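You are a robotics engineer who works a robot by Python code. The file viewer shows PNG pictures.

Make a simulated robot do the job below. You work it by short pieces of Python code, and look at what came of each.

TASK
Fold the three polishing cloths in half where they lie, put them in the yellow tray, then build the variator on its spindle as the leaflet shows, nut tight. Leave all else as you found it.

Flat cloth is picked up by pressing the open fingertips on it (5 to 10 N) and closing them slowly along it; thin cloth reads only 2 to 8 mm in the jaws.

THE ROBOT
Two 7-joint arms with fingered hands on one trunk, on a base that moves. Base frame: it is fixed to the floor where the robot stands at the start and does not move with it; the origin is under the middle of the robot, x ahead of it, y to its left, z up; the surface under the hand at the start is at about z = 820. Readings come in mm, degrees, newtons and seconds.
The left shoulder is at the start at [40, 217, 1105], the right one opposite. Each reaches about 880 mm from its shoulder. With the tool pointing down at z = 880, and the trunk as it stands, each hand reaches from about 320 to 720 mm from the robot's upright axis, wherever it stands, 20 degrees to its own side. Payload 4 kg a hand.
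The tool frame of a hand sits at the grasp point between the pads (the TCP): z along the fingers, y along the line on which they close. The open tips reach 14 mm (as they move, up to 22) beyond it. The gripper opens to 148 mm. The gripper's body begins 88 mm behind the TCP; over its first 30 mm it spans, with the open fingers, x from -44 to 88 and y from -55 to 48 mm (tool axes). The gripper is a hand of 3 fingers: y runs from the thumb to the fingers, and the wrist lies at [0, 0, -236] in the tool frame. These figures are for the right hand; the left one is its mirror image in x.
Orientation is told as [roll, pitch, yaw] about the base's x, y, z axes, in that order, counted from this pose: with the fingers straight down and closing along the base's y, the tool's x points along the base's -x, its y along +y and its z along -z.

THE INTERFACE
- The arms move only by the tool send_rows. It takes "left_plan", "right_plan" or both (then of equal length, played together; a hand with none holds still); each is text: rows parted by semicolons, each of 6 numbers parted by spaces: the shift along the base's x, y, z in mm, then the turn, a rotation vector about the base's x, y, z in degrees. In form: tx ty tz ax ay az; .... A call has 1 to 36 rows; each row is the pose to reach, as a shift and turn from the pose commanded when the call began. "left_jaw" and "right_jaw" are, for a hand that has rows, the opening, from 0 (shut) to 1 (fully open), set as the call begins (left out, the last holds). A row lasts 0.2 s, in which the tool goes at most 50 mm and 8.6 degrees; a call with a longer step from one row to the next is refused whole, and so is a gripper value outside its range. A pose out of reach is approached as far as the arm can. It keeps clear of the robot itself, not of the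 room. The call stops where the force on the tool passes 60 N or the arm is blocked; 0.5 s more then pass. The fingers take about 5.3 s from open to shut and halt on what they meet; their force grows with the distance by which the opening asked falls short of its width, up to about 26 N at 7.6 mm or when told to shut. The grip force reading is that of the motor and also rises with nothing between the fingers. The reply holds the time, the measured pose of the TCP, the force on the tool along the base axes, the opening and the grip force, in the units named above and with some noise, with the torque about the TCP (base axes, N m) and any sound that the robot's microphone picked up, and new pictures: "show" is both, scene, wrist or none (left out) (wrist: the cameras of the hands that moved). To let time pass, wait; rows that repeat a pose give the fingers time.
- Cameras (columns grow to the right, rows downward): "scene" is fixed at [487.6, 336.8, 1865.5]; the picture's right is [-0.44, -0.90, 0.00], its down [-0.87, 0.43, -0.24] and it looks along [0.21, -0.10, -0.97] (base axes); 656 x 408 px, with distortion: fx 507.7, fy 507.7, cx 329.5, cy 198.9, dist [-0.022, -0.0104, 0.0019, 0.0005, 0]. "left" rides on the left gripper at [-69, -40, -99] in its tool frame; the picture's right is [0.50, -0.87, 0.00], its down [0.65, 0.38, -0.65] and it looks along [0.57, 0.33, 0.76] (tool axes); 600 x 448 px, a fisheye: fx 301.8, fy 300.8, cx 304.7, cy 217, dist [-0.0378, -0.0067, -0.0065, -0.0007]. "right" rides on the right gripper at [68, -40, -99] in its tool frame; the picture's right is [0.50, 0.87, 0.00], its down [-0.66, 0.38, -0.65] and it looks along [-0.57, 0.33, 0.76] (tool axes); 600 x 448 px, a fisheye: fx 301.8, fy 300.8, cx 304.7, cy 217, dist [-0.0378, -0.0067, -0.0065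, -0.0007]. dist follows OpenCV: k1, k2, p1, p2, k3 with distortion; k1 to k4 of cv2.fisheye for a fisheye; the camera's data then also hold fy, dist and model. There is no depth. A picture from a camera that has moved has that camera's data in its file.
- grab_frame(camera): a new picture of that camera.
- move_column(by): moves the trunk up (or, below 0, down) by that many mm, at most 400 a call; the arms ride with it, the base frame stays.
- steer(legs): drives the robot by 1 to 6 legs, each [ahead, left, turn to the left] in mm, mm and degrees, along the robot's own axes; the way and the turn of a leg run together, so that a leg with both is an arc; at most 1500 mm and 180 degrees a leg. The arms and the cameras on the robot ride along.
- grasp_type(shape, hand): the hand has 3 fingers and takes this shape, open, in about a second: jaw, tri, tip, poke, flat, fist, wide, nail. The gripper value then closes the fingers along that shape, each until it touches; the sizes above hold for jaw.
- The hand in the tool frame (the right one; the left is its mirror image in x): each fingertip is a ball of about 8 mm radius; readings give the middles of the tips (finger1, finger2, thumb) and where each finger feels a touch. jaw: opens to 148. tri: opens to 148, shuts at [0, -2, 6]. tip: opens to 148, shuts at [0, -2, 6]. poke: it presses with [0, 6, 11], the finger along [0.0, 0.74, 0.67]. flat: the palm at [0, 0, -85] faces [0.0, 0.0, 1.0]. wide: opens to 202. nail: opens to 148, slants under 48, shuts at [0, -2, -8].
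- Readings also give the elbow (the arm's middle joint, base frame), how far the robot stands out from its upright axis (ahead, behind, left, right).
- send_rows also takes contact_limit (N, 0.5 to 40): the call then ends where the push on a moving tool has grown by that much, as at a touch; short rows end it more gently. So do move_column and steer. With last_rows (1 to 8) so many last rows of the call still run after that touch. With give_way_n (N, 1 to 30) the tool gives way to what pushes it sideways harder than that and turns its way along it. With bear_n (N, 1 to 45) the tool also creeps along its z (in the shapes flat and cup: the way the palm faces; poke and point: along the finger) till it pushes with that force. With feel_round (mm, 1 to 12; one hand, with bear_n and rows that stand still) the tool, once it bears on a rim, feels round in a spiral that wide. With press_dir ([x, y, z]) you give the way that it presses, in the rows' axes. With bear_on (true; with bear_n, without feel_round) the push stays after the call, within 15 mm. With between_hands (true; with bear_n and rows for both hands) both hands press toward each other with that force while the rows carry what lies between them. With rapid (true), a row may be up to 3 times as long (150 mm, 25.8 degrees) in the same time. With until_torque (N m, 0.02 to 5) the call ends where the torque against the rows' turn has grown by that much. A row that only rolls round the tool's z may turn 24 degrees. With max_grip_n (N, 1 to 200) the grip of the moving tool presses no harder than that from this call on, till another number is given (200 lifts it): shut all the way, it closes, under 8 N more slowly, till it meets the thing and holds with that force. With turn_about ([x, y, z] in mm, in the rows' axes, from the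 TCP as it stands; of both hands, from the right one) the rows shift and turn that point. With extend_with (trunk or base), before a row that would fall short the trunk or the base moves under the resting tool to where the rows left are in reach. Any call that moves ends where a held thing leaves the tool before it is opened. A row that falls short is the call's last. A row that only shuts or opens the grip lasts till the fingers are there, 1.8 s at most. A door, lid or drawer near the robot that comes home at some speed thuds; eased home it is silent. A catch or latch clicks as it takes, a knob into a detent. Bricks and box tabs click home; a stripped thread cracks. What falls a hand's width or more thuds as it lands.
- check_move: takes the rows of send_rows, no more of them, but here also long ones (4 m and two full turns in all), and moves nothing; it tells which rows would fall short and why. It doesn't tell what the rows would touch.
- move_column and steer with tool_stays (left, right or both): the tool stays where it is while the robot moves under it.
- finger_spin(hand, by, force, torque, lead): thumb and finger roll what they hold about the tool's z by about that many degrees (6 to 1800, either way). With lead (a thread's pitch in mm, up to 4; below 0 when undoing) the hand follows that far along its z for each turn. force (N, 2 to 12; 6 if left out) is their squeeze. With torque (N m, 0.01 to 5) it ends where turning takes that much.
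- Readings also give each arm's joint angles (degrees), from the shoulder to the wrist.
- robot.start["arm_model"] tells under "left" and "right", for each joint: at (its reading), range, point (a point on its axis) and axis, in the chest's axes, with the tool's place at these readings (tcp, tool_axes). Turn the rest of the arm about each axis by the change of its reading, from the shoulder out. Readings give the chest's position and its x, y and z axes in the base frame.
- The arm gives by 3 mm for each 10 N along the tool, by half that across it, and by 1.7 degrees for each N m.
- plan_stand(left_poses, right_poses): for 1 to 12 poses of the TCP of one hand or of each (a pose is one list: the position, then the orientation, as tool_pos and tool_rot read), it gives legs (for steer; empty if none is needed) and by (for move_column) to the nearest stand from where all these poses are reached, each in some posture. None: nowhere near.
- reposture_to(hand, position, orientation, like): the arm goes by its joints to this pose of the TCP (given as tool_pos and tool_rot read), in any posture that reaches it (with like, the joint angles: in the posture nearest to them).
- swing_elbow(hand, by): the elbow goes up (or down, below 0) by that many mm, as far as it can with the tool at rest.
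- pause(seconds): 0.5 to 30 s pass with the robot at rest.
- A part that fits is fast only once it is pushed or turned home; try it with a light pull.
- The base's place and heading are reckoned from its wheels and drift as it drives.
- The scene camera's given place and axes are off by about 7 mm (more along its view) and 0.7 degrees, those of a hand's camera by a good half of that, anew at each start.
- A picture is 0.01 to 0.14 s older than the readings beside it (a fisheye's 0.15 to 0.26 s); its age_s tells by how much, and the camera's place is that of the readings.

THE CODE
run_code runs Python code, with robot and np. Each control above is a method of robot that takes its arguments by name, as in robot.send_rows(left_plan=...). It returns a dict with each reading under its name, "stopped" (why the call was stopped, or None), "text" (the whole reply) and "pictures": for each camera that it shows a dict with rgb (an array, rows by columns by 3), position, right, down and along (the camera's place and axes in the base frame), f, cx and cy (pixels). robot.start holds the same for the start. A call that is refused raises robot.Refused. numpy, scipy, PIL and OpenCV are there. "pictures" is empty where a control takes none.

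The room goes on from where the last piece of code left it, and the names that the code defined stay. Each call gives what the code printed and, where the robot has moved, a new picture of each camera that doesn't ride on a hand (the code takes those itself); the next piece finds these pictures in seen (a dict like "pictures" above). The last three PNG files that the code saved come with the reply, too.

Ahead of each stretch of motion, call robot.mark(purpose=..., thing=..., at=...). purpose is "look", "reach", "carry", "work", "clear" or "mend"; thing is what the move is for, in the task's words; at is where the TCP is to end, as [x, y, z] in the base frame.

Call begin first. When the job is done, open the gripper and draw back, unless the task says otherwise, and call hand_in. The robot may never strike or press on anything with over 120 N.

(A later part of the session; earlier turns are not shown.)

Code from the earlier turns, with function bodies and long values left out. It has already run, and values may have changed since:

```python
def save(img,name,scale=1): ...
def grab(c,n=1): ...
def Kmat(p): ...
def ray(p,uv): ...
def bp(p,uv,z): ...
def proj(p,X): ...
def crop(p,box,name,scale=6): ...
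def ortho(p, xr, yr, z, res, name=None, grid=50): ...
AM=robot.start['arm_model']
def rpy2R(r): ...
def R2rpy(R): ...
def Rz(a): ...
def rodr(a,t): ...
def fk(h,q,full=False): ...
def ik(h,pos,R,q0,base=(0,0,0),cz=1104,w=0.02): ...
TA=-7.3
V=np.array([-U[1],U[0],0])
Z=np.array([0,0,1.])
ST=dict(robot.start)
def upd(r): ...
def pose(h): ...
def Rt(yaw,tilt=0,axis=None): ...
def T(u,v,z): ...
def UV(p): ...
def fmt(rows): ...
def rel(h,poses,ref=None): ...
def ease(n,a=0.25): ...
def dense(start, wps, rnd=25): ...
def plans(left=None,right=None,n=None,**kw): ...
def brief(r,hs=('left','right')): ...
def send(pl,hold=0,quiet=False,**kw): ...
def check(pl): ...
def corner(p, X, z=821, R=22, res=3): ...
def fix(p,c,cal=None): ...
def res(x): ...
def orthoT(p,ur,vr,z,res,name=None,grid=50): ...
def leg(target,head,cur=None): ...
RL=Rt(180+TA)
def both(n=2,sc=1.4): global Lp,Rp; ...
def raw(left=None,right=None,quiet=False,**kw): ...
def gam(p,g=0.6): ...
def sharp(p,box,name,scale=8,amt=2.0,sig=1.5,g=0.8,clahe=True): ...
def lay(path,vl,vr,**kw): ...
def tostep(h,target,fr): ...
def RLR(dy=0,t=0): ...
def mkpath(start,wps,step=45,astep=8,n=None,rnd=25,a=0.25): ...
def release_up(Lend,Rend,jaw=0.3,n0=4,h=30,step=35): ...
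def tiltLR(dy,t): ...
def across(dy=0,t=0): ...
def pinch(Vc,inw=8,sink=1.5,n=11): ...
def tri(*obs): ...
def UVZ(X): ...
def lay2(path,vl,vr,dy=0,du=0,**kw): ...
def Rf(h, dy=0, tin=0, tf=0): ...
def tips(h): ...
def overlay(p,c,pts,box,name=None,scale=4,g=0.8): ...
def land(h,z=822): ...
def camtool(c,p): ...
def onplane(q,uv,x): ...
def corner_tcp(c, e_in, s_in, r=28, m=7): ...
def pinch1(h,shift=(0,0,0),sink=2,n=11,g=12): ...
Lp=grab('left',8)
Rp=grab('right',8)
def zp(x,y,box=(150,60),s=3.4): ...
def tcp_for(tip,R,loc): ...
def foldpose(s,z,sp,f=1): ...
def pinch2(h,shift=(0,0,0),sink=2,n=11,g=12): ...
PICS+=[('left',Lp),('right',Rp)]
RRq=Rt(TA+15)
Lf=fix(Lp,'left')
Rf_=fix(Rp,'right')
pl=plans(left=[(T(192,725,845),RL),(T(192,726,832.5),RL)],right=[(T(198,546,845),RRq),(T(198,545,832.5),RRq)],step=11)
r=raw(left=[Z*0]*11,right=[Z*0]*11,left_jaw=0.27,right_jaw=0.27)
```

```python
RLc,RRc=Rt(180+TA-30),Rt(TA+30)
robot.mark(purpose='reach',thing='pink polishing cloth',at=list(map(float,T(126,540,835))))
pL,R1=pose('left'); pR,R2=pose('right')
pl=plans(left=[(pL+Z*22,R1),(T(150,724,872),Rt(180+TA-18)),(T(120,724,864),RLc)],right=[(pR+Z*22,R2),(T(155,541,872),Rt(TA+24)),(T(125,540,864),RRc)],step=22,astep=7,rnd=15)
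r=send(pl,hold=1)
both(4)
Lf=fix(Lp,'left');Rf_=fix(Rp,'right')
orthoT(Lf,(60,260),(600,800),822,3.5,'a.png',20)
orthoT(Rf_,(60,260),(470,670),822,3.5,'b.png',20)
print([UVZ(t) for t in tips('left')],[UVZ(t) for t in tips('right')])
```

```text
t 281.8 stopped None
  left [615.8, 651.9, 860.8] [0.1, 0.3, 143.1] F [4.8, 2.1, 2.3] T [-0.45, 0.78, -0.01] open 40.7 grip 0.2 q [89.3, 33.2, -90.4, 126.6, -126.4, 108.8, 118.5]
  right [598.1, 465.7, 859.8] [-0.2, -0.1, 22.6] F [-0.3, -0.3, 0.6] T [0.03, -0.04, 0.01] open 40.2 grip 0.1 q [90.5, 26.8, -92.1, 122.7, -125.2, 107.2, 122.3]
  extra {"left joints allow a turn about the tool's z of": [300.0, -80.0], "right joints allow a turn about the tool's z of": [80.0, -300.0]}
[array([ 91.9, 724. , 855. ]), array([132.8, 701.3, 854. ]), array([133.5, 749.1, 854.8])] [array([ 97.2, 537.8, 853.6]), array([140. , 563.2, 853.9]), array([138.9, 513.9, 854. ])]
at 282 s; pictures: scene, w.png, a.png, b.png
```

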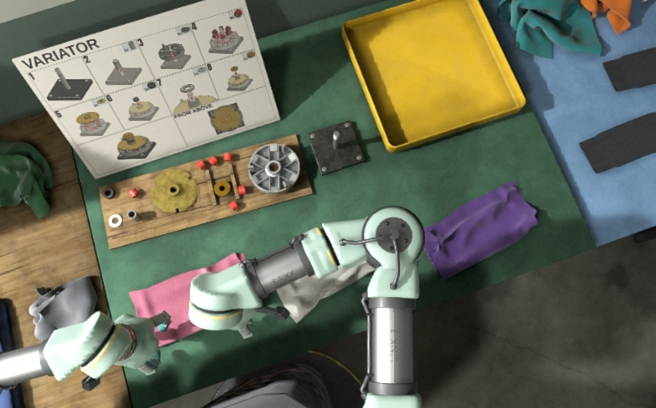

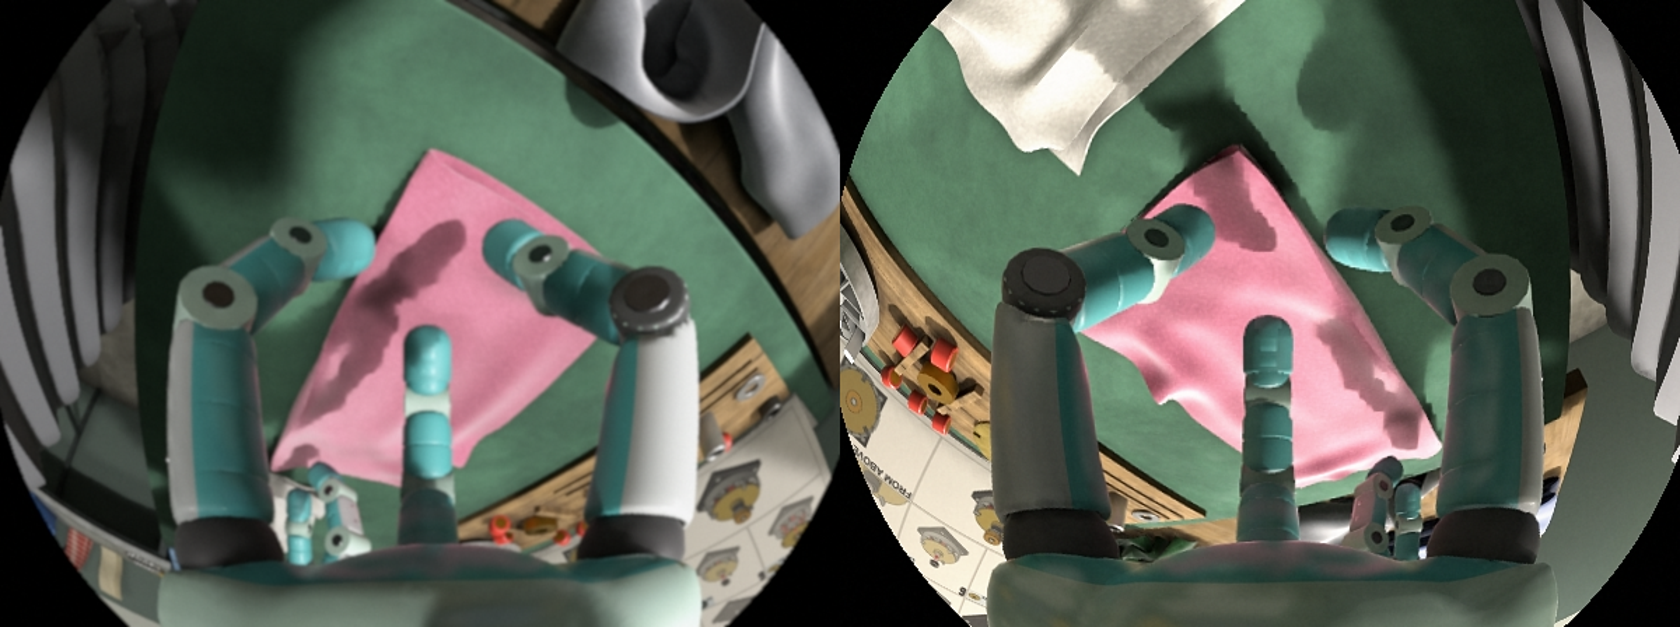

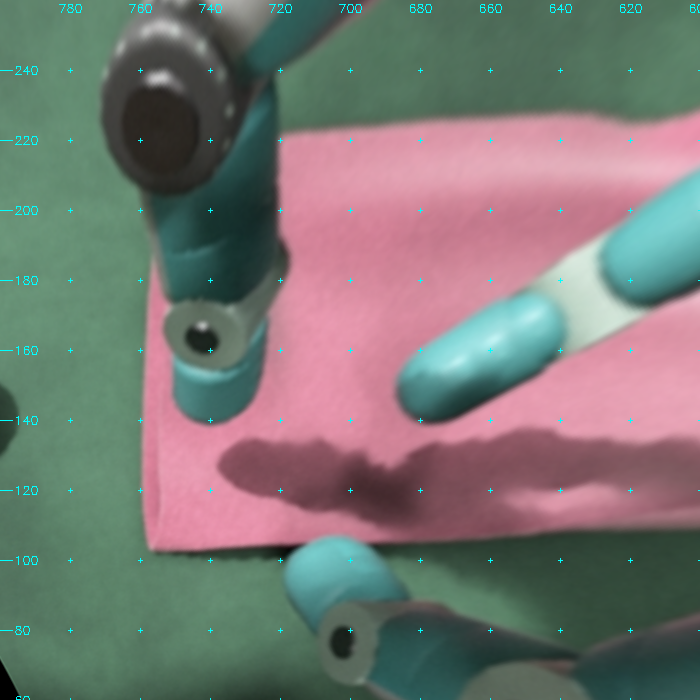

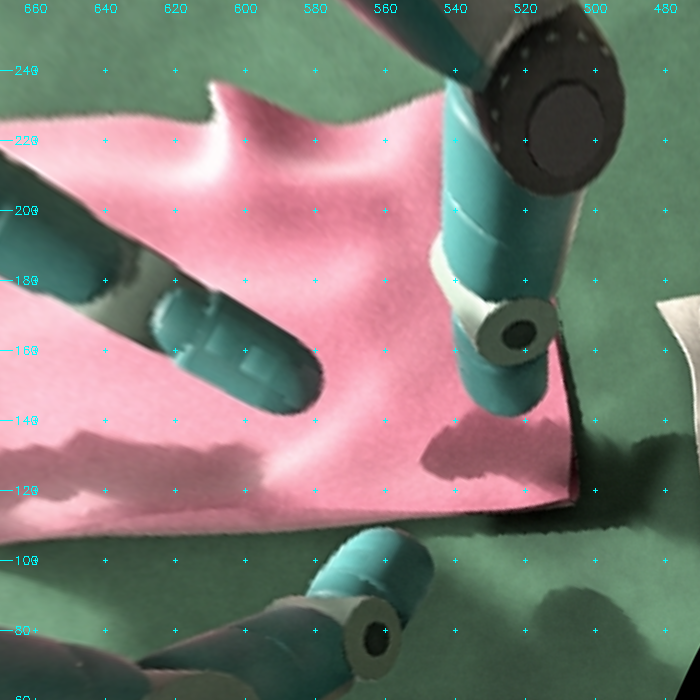

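```python
pl=plans(left=[(T(122,722,848),RLc),(T(122,722,832),RLc)],right=[(T(131,540.5,848),RRc),(T(131,540.5,832),RRc)],step=12,rnd=8)
r=send(pl,hold=1)
robot.mark(purpose='work',thing='pink polishing cloth',at=list(map(float,T(131,547,834))))
r=pinch2('left',shift=-6*V)
both(2)
```

```text
t 282.8 stopped None
  left [618.6, 648.5, 835.8] [0.0, -0.1, 142.7] F [6.1, 3.7, 9.6] T [-0.41, 0.55, -0.03] open 41.4 grip 0.0 q [86.5, 32.4, -92.4, 124.9, -129.0, 107.1, 118.2]
  right [603.9, 467.9, 836.0] [-0.4, -0.1, 22.5] F [-1.7, -1.3, 9.4] T [-0.21, -0.29, -0.03] open 40.7 grip 0.1 q [88.0, 26.1, -93.9, 120.8, -127.8, 105.5, 122.1]
  extra {"left joints allow a turn about the tool's z of": [310.0, -80.0], "right joints allow a turn about the tool's z of": [80.0, -310.0]}
t 285.7 stopped None
  left [618.5, 642.9, 833.0] [-0.2, -0.1, 142.6] F [6.0, 4.0, 10.4] T [-0.37, 0.64, -0.04] open 25.3 grip 12.1 q [86.3, 31.3, -92.5, 124.3, -129.4, 107.1, 118.6]
  extra {'left_mean force': [1.96, 5.01, 16.11], 'right_mean force': [-2.02, -0.25, 10.02], "left joints allow a turn about the tool's z of": [310.0, -80.0]}
[[1.4, -3.1, 1.3], [13.9, 4.5, 2.0], [0.4, -21.5, 2.7]]
at 286 s; pictures: scene, w.png
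```

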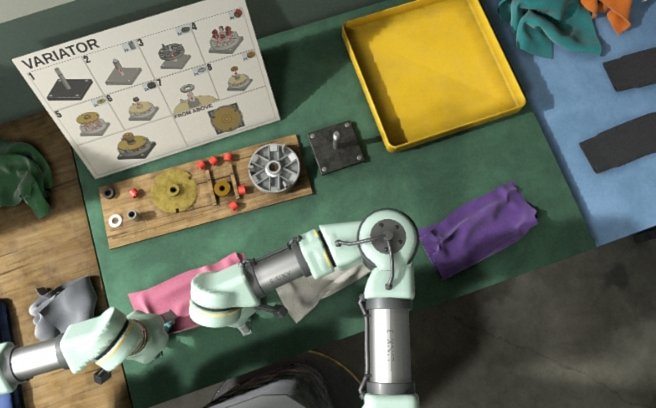

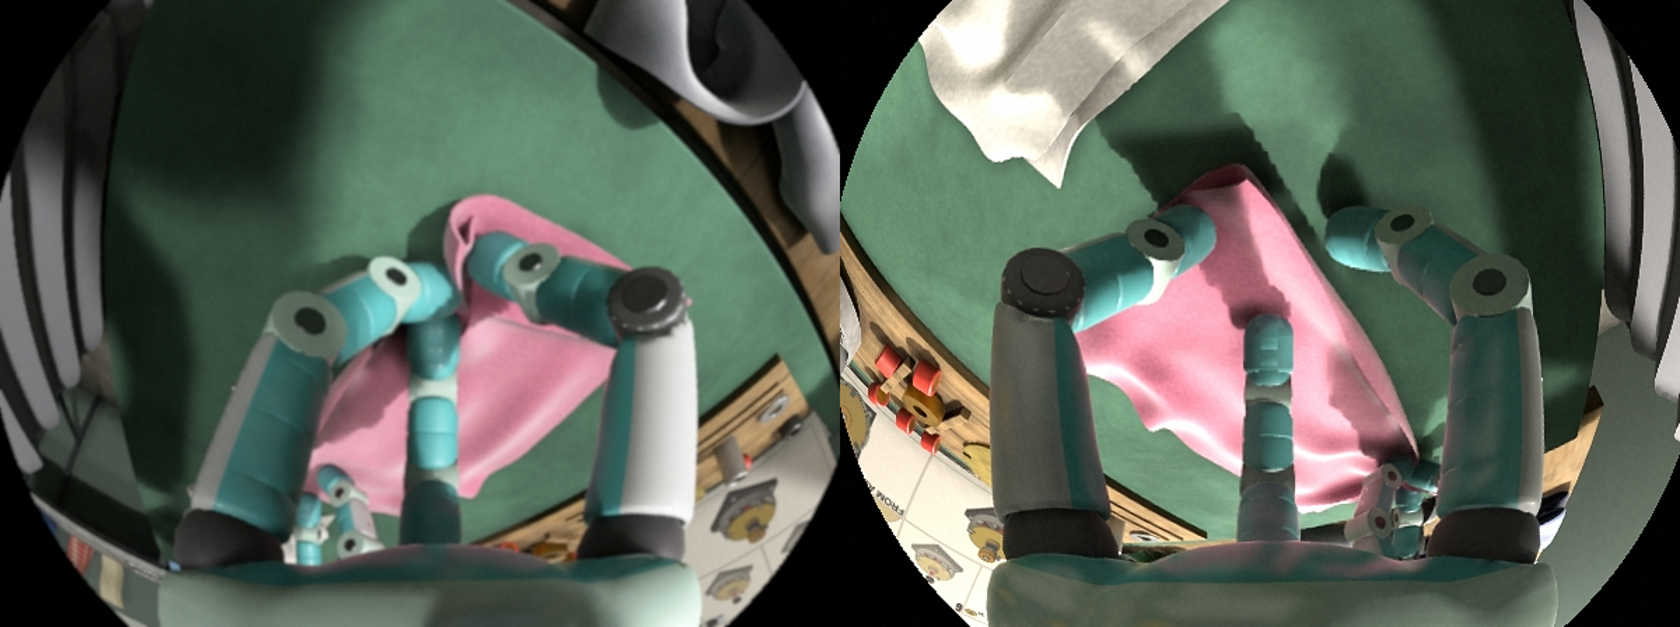

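```python
r=pinch2('right',shift=5*V)
both(3)
a=overlay(Lp,'left',land('left',821),(200,80,420,300),None,3.6); b=overlay(Rp,'right',land('right',821),(190,80,410,300),None,3.6)
save(np.hstack([a,b]),'a.png')
```

```text
t 288.4 stopped None
  right [603.9, 474.9, 833.2] [-0.1, 0.1, 22.8] F [-3.9, 2.2, 8.9] T [0.21, -0.14, 0.0] open 22.1 grip 11.7 q [87.5, 25.2, -93.9, 120.1, -127.8, 105.3, 122.2]
  extra {'left_mean force': [6.37, 3.6, 11.36], 'right_mean force': [-5.62, -0.57, 14.7], "right joints allow a turn about the tool's z of": [80.0, -310.0]}
[[1.3, 0.5, 3.6], [-13.6, 6.9, 2.6], [-0.2, -16.6, 1.3]]
at 288 s; pictures: scene, w.png, a.png
```

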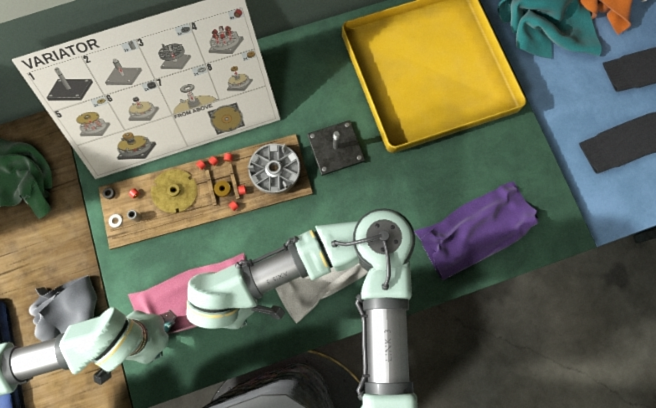

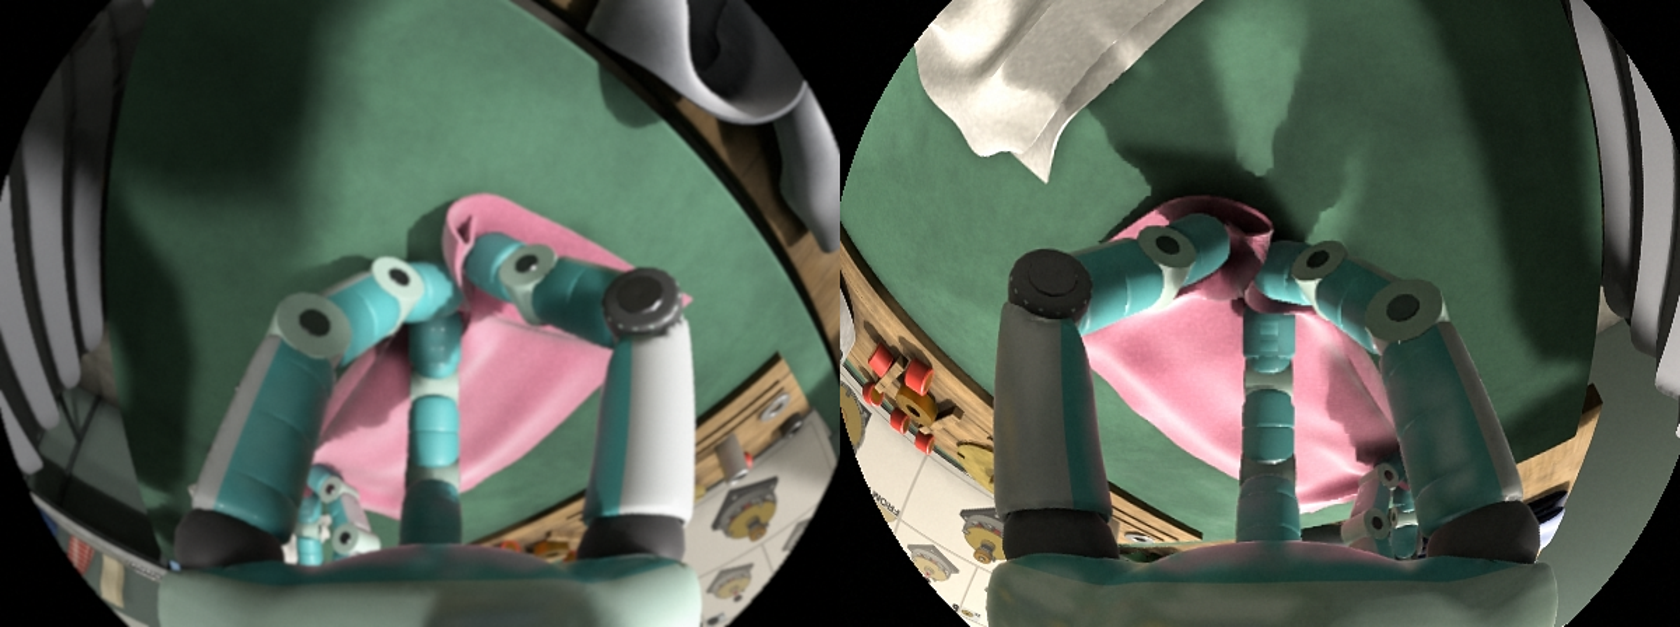

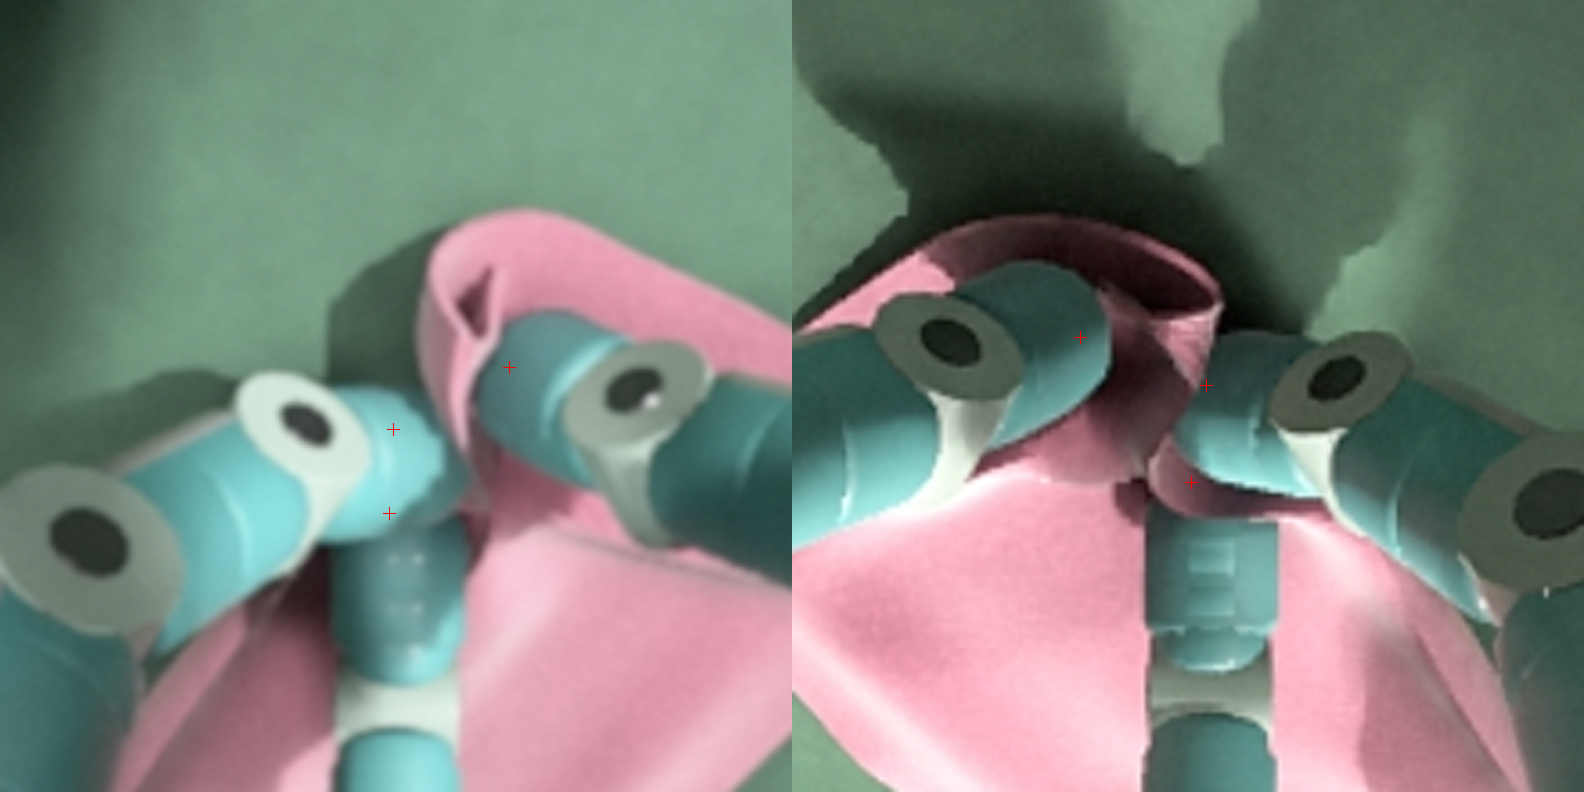

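```python
zs=(2,3.5,5,6,7,10,16,25,34,40)
r=raw(left=[Z*z-V*min(z,10)*0.3 for z in zs],right=[Z*z+V*min(z,10)*0.3 for z in zs])
print(ST['left_fingertips'],ST['right_fingertips'],UVZ(pose('left')[0]),UVZ(pose('right')[0]))
both(3)
a=overlay(Lp,'left',land('left',821),(200,80,420,300),None,3.6); b=overlay(Rp,'right',land('right',821),(190,80,410,300),None,3.6)
save(np.hstack([a,b]),'a.png')
```

```text
t 290.9 stopped None
  left [617.0, 639.9, 869.2] [0.3, -0.3, 142.6] F [4.2, 1.9, 1.9] T [-0.56, 0.69, -0.04] open 16.2 grip 12.2 q [90.0, 31.0, -89.5, 124.7, -125.1, 109.9, 117.8]
  right [605.1, 475.8, 869.8] [-0.1, 0.1, 22.6] F [-1.0, 0.7, -0.1] T [-0.01, -0.18, 0.0] open 17.6 grip 11.8 q [91.4, 25.0, -91.2, 120.5, -124.0, 108.1, 121.3]
  extra {"left joints allow a turn about the tool's z of": [300.0, -80.0], "right joints allow a turn about the tool's z of": [80.0, -300.0]}
[[2.4, -2.6, 4.0], [13.9, 5.0, 3.8], [0.3, -19.2, 4.3]] [[0.0, -1.2, 5.4], [-12.8, 5.8, 2.9], [0.0, -16.8, 3.1]] [121.7 713.1 869.2] [130.7 548.8 869.8]
at 291 s; pictures: scene, w.png, a.png
```

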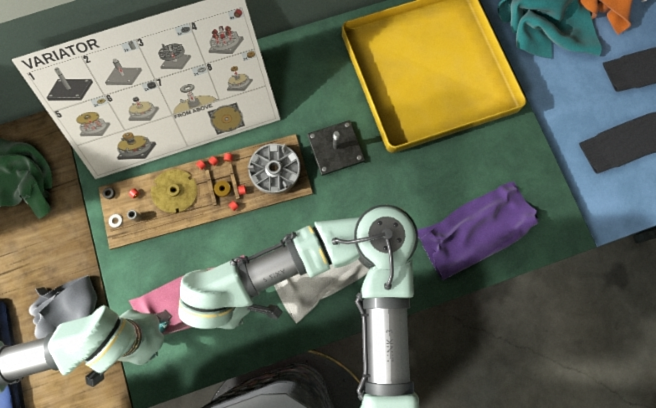

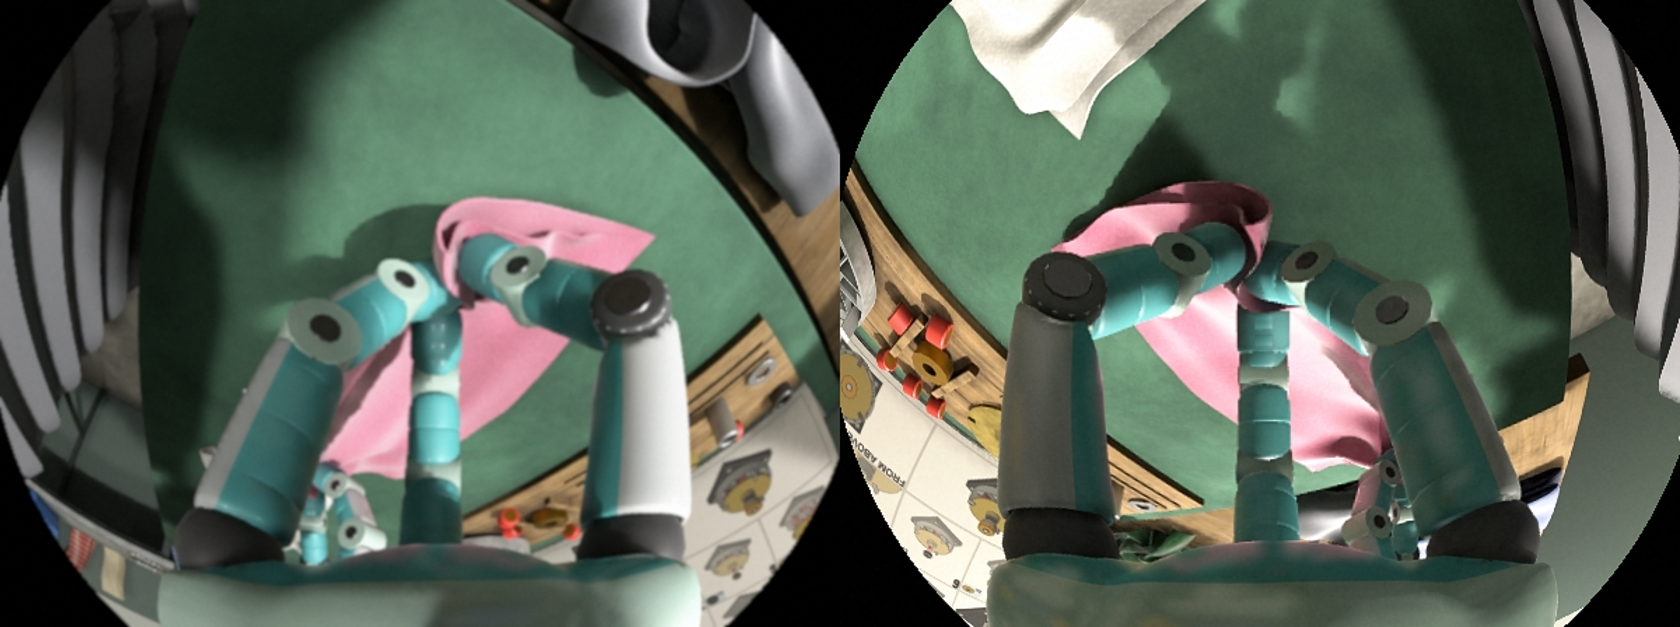

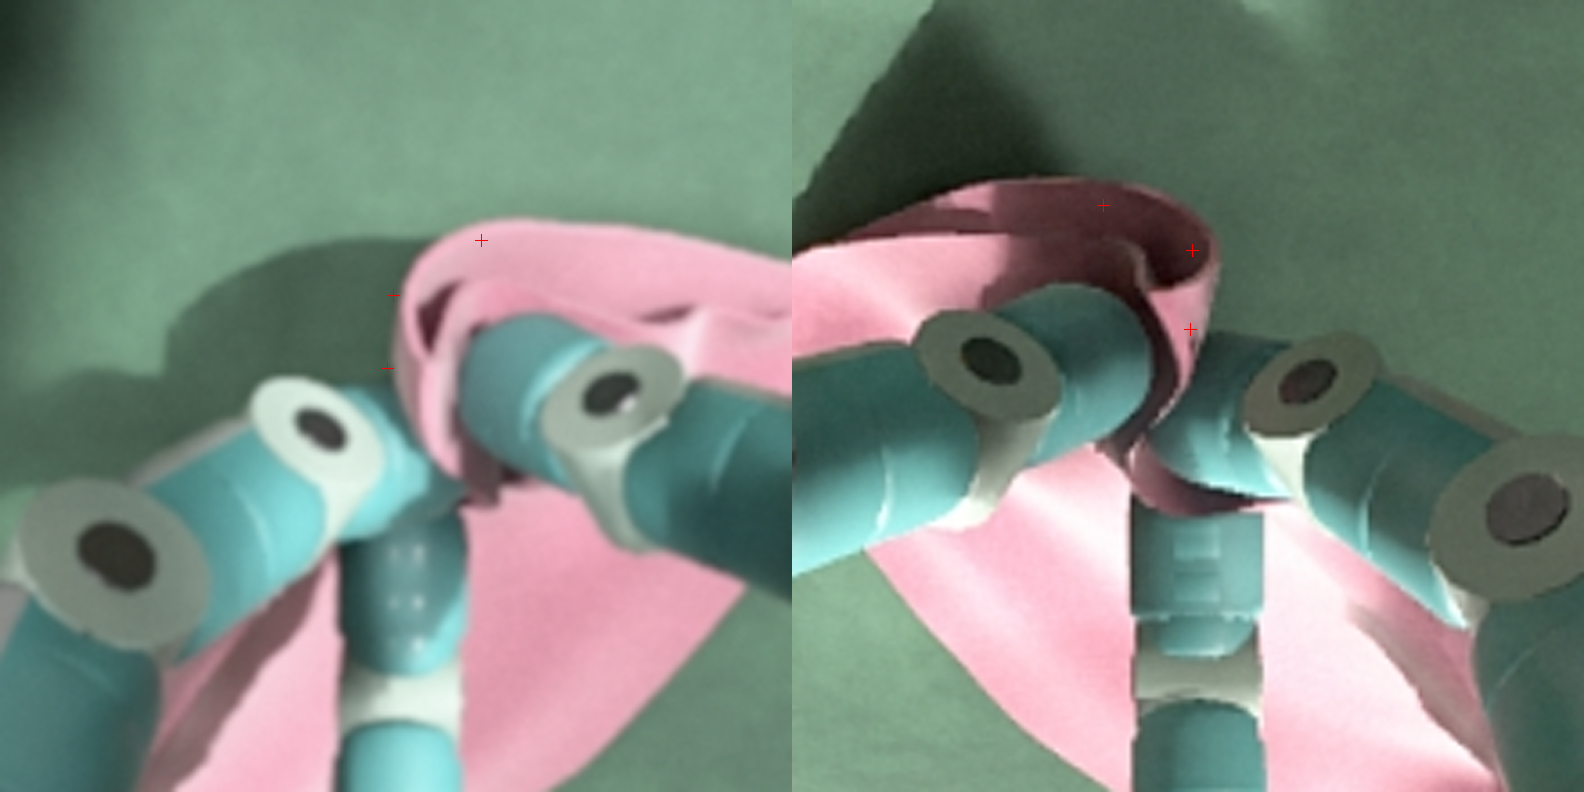

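```python
S=fix(grab('scene',6),'scene')
orthoT(S,(280,680),(-220,220),823,2.2,'a.png',50)
orthoT(S,(280,680),(-220,220),870,2.2,'b.png',50)
```

```text
at 291 s; pictures: a.png, b.png
```

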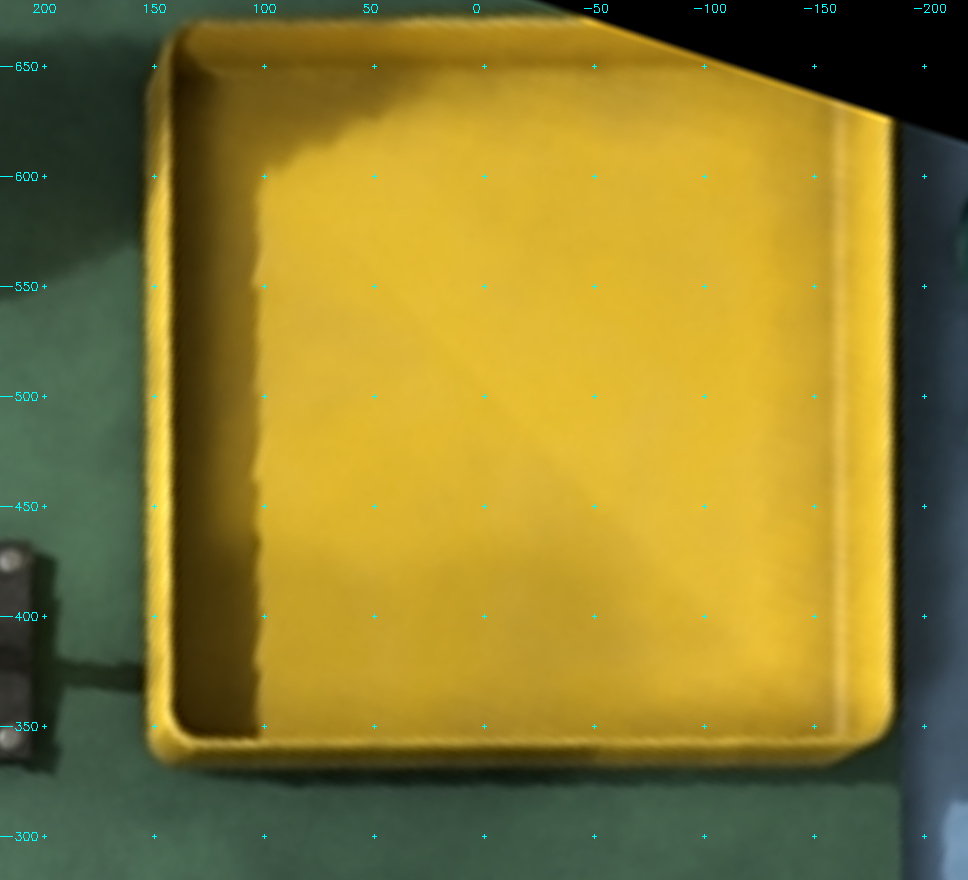

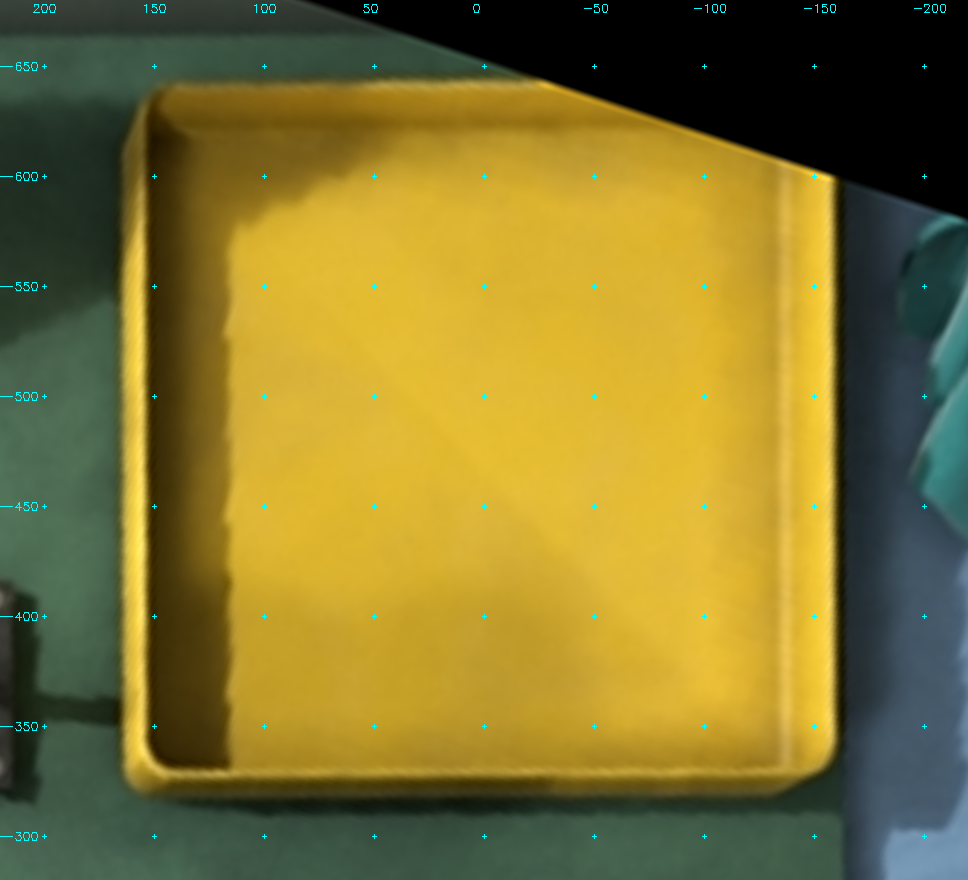

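```python
b=T(-240,10,0); base=(b[0],b[1],TA)
for u,z,t in [(420,1000,20),(540,985,40),(570,950,45),(580,940,48),(545,900,42),(490,845,30),(490,845,25),(480,845,20),(440,845,0),(400,845,0)]:
    out=[]
    for h,v,yw in (('left',77,180+TA-30),('right',-87,TA+30)):
        q,ep,ea=ik(h,T(u,v,z),Rt(yw,t),ST[h+'_joint angles'],base)
        out.append((q.round(0).tolist(),round(ep,1),round(ea,1)))
    print(u,z,t,out)
print([AM['left']['range']])
```

```text
420 1000 20 [([103.0, 13.0, -92.0, 66.0, -126.0, 101.0, 82.0], np.float64(0.0), np.float64(0.0)), ([104.0, 17.0, -94.0, 68.0, -124.0, 100.0, 81.0], np.float64(0.0), np.float64(0.0))]
540 985 40 [([96.0, 7.0, -91.0, 47.0, -134.0, 76.0, 85.0], np.float64(0.0), np.float64(0.0)), ([97.0, 10.0, -93.0, 51.0, -132.0, 75.0, 85.0], np.float64(0.0), np.float64(0.0))]
570 950 45 [([91.0, 4.0, -91.0, 40.0, -136.0, 65.0, 88.0], np.float64(0.0), np.float64(0.0)), ([92.0, 8.0, -93.0, 44.0, -135.0, 64.0, 89.0], np.float64(0.0), np.float64(0.0))]
580 940 48 [([90.0, 3.0, -92.0, 39.0, -138.0, 61.0, 92.0], np.float64(0.0), np.float64(0.0)), ([90.0, 7.0, -94.0, 43.0, -137.0, 60.0, 92.0], np.float64(0.0), np.float64(0.0))]
545 900 42 [([88.0, 7.0, -93.0, 49.0, -140.0, 67.0, 94.0], np.float64(0.0), np.float64(0.0)), ([89.0, 11.0, -95.0, 52.0, -138.0, 66.0, 95.0], np.float64(0.0), np.float64(0.0))]
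490 845 30 [([86.0, 10.0, -93.0, 56.0, -136.0, 76.0, 91.0], np.float64(0.0), np.float64(0.0)), ([86.0, 13.0, -95.0, 59.0, -134.0, 75.0, 92.0], np.float64(0.0), np.float64(0.0))]
490 845 25 [([86.0, 6.0, -92.0, 47.0, -131.0, 79.0, 83.0], np.float64(0.0), np.float64(0.0)), ([87.0, 10.0, -94.0, 50.0, -129.0, 78.0, 83.0], np.float64(0.0), np.float64(0.0))]
480 845 20 [([87.0, 4.0, -92.0, 42.0, -127.0, 84.0, 76.0], np.float64(0.0), np.float64(0.0)), ([87.0, 8.0, -94.0, 46.0, -126.0, 83.0, 76.0], np.float64(0.0), np.float64(0.0))]
440 845 0 [([88.0, -8.0, -92.0, 11.0, -121.0, 103.0, 47.0], np.float64(6.5), np.float64(2.2)), ([88.0, -6.0, -93.0, 11.0, -121.0, 104.0, 44.0], np.float64(4.3), np.float64(1.4))]
400 845 0 [([89.0, 4.0, -94.0, 42.0, -120.0, 105.0, 65.0], np.float64(0.0), np.float64(0.0)), ([90.0, 8.0, -96.0, 46.0, -118.0, 103.0, 65.0], np.float64(0.0), np.float64(0.0))]
[[[-66.0, 170.0], [-23.0, 147.0], [-147.0, 147.0], [2.0, 144.0], [-164.0, 164.0], [-164.0, 164.0], [-172.0, 172.0]]]
at 291 s; pictures: none, as the robot has not moved
```

```python
def RC(t=0,dy=0): return Rt(180+TA-30+dy,t),Rt(TA+30+dy,t)
def layc(path,vc,sp=164,dy=0,**kw):
    return plans(left=[(T(u,vc+sp/2,z),RC(t,dy)[0]) for u,z,t in path],right=[(T(u,vc-sp/2,z),RC(t,dy)[1]) for u,z,t in path],**kw)
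robot.mark(purpose='carry',thing='pink polishing cloth',at=list(map(float,T(490,-87,845))))
pl=layc([(140,915,0),(175,965,5),(200,1000,10)],620,164,step=28)
r=send(pl,hold=1)
both(2)
```

```text
t 292.8 stopped None
  left [694.1, 618.5, 1000.8] [-5.4, 8.6, 142.2] F [4.1, 2.2, 2.3] T [-0.59, 0.73, -0.13] open 16.7 grip 12.1 q [106.5, 27.6, -86.6, 111.5, -121.0, 115.3, 105.4]
  right [672.6, 456.3, 1000.5] [-5.1, -8.5, 23.0] F [-1.4, 0.3, 0.1] T [0.05, -0.27, 0.0] open 17.6 grip 12.3 q [107.6, 25.8, -87.9, 110.7, -119.3, 113.5, 108.2]
  extra {"left joints allow a turn about the tool's z of": [280.0, -90.0], "right joints allow a turn about the tool's z of": [90.0, -280.0]}
at 293 s; pictures: scene, w.png
```

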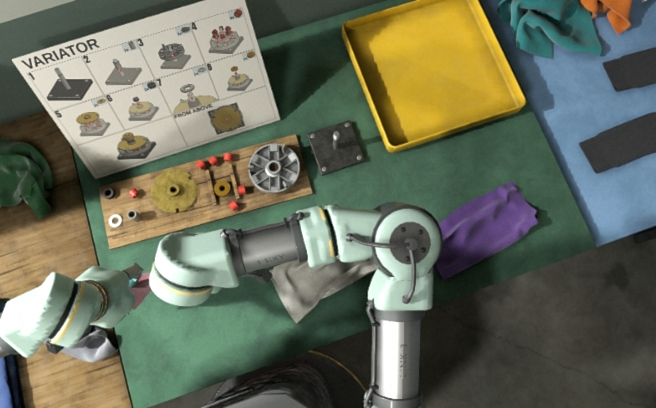

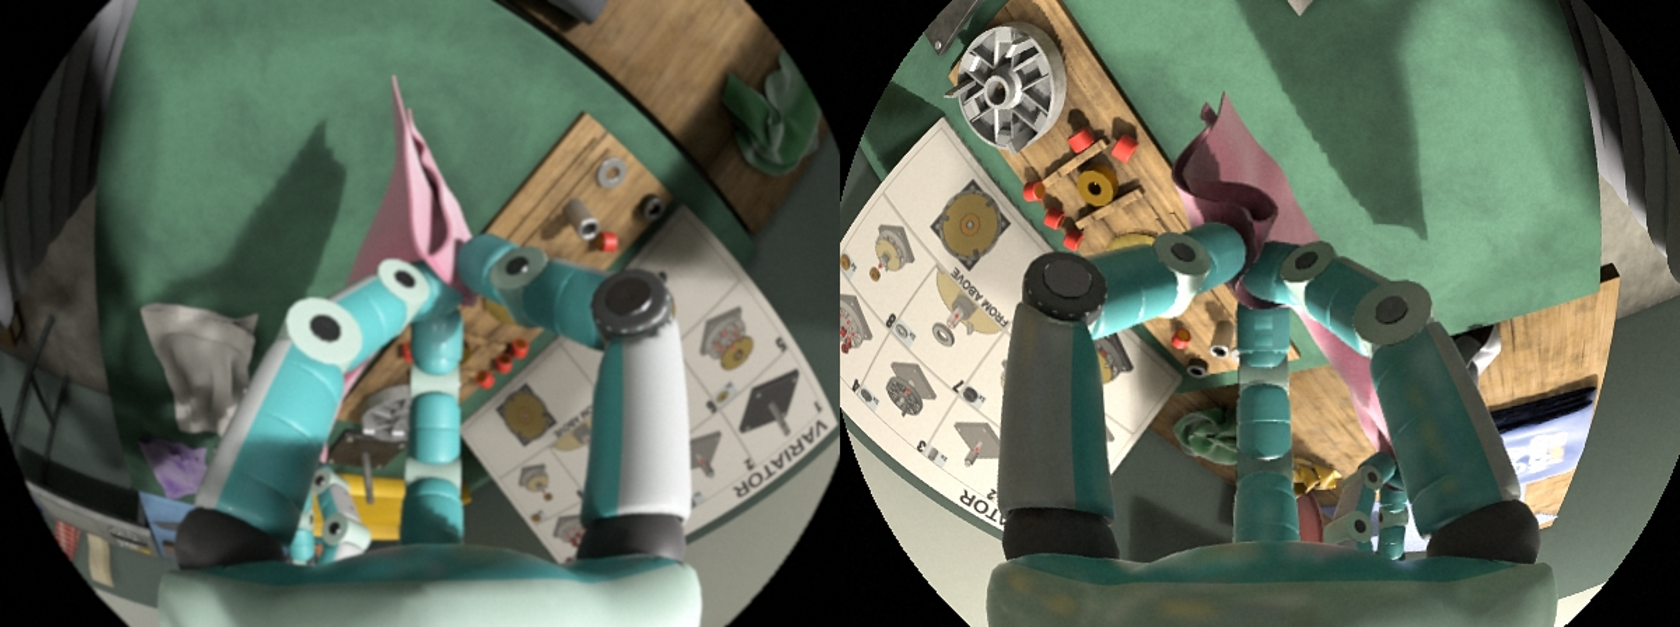

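```python
both(8); PICS+=[('left',Lp),('right',Rp)]
lg=leg(T(-242,0,0),TA); print(lg)
r=upd(robot.steer(legs=[lg])); brief(r)
print(ST['robot x, y, heading'], UV(np.r_[ST['robot x, y, heading'][:2],0]),UVZ(pose('left')[0]),UVZ(pose('right')[0]))
both(3)
```

```text
[20.6, -610.1, -0.1]
t 297.5 stopped None
  left [641.8, 14.3, 1000.4] [-5.4, 8.7, 142.5] F [4.1, 2.1, 2.1] T [-0.54, 0.73, -0.12] open 16.7 grip 11.6 q [106.5, 27.6, -86.6, 111.6, -121.1, 115.3, 105.6]
  right [621.6, -147.7, 1000.3] [-5.2, -8.6, 23.4] F [-1.3, -0.2, 0.3] T [0.12, -0.27, 0.03] open 17.6 grip 11.9 q [107.5, 25.8, -87.9, 110.8, -119.4, 113.5, 108.3]
[171.3, -20.3, -6.5] [-236.50907043    1.63071027] [ 225.8   95.7 1000.4] [ 226.3  -67.5 1000.3]
at 298 s; pictures: scene, w.png
```

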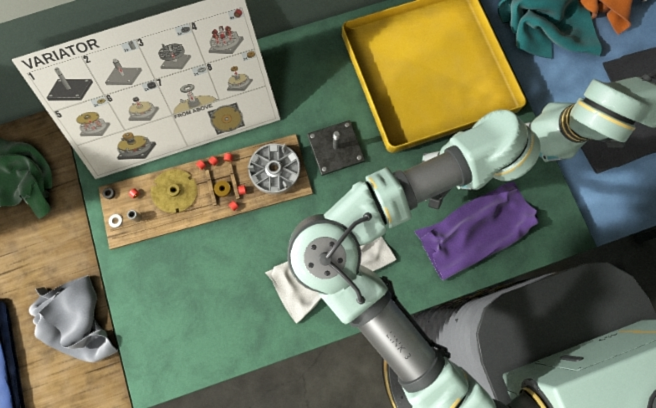

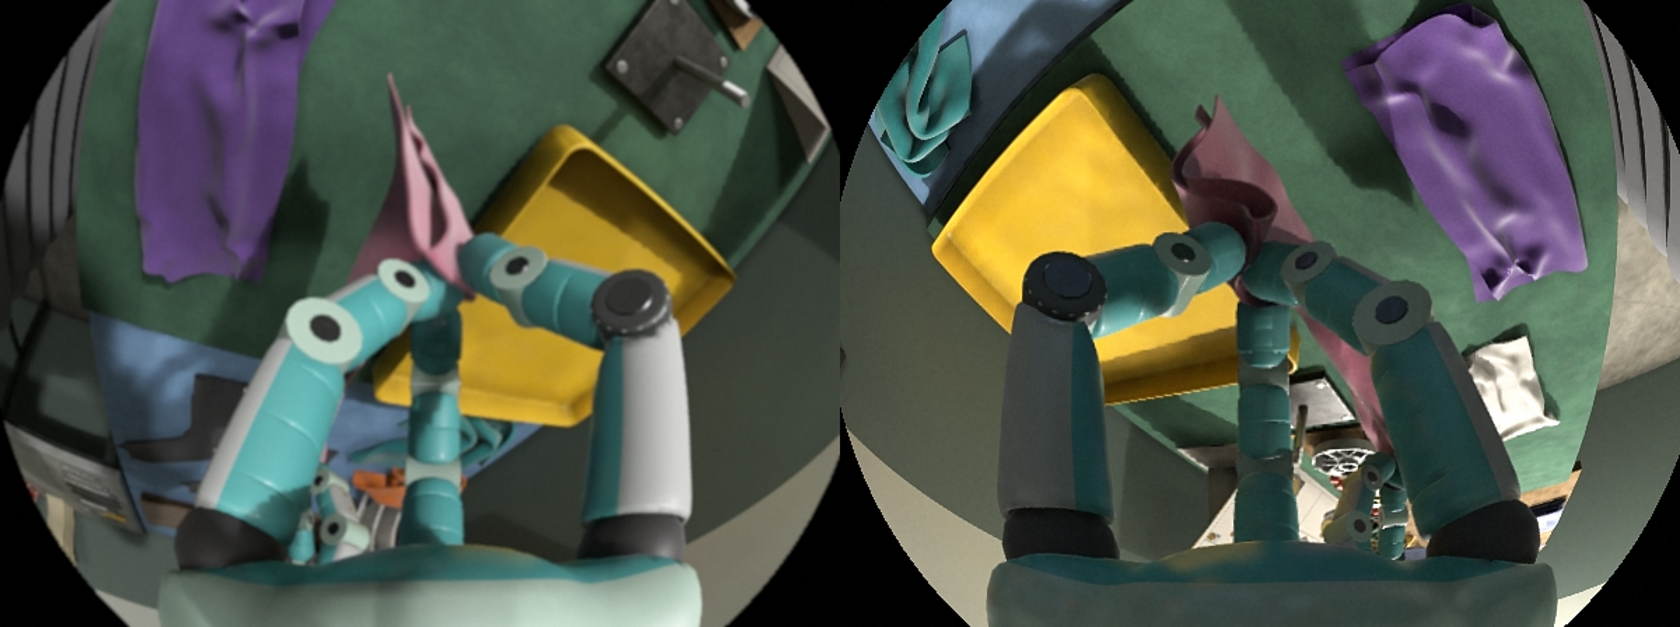

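```python
Lf=fix(Lp,'left');Rf_=fix(Rp,'right')
a=orthoT(Lf,(280,680),(-220,220),861,1.8,'a.png',50)
b=orthoT(Rf_,(280,680),(-220,220),861,1.8,'b.png',50)
pl=layc([(330,1003,18),(480,1000,35),(578,975,47)],-5,164,step=32)
check(pl)
```

```text
every row is in reach
left fingertips at the last pose, as now bent (base frame): [[994.0, -49.0, 975.0], [997.0, -63.0, 979.0], [1000.0, -35.0, 979.0]]
right fingertips at the last pose, as now bent (base frame): [[971.0, -214.0, 972.0], [977.0, -202.0, 979.0], [974.0, -229.0, 979.0]]
at 298 s; pictures: scene, a.png, b.png
```

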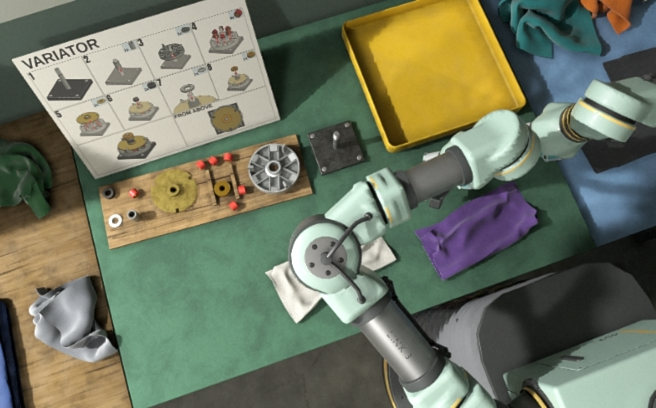

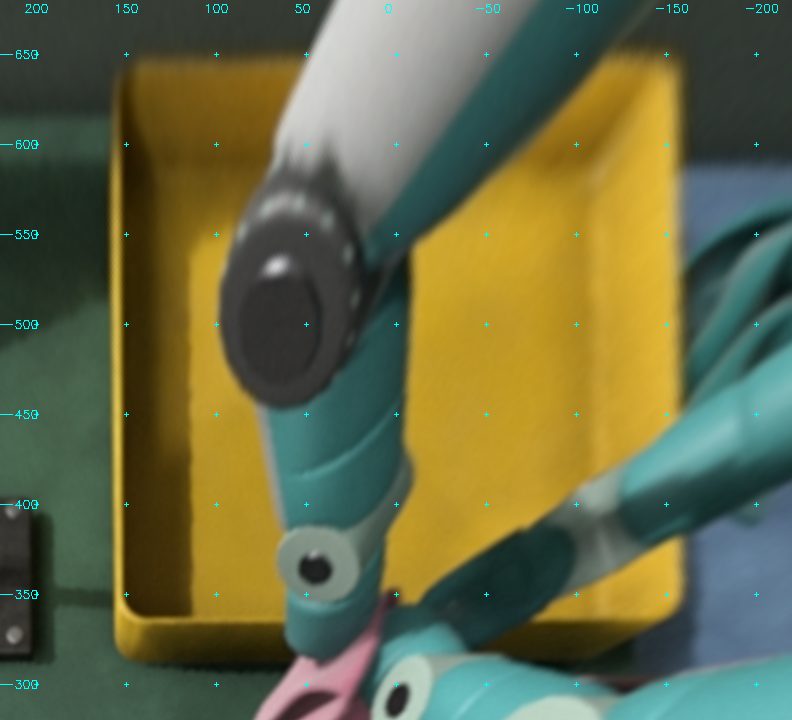

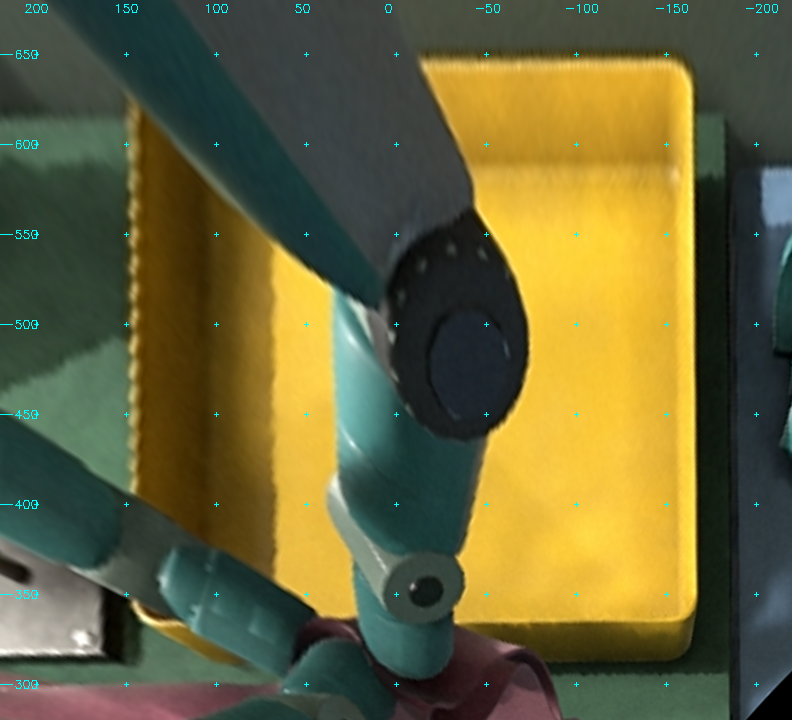

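```python
pl=layc([(330,1003,18),(490,1000,36),(600,972,50),(598,950,50),(555,922,44)],-5,164,step=30,rnd=18)
print(len(pl['left']))
r=send(pl,hold=1)
both(2)
S=fix(grab('scene',3),'scene')
orthoT(S,(280,680),(-220,220),825,2.2,'a.png',50)
```

```text
19
t 303.3 stopped None
  left [965.9, -47.1, 921.7] [-25.9, 36.9, 133.7] F [3.3, 1.0, 2.8] T [-0.29, 0.71, -0.29] open 16.7 grip 12.1 q [88.6, 9.1, -88.9, 54.6, -145.7, 70.8, 94.5]
  right [945.1, -210.3, 921.4] [-25.7, -37.1, 31.6] F [-1.2, 0.6, -0.5] T [0.03, -0.28, 0.02] open 15.3 grip 12.1 q [89.1, 13.6, -90.3, 58.7, -145.1, 70.4, 96.2]
  extra {"left joints allow a turn about the tool's z of": [280.0, -90.0], "right joints allow a turn about the tool's z of": [90.0, -280.0]}
at 303 s; pictures: scene, w.png, a.png
```

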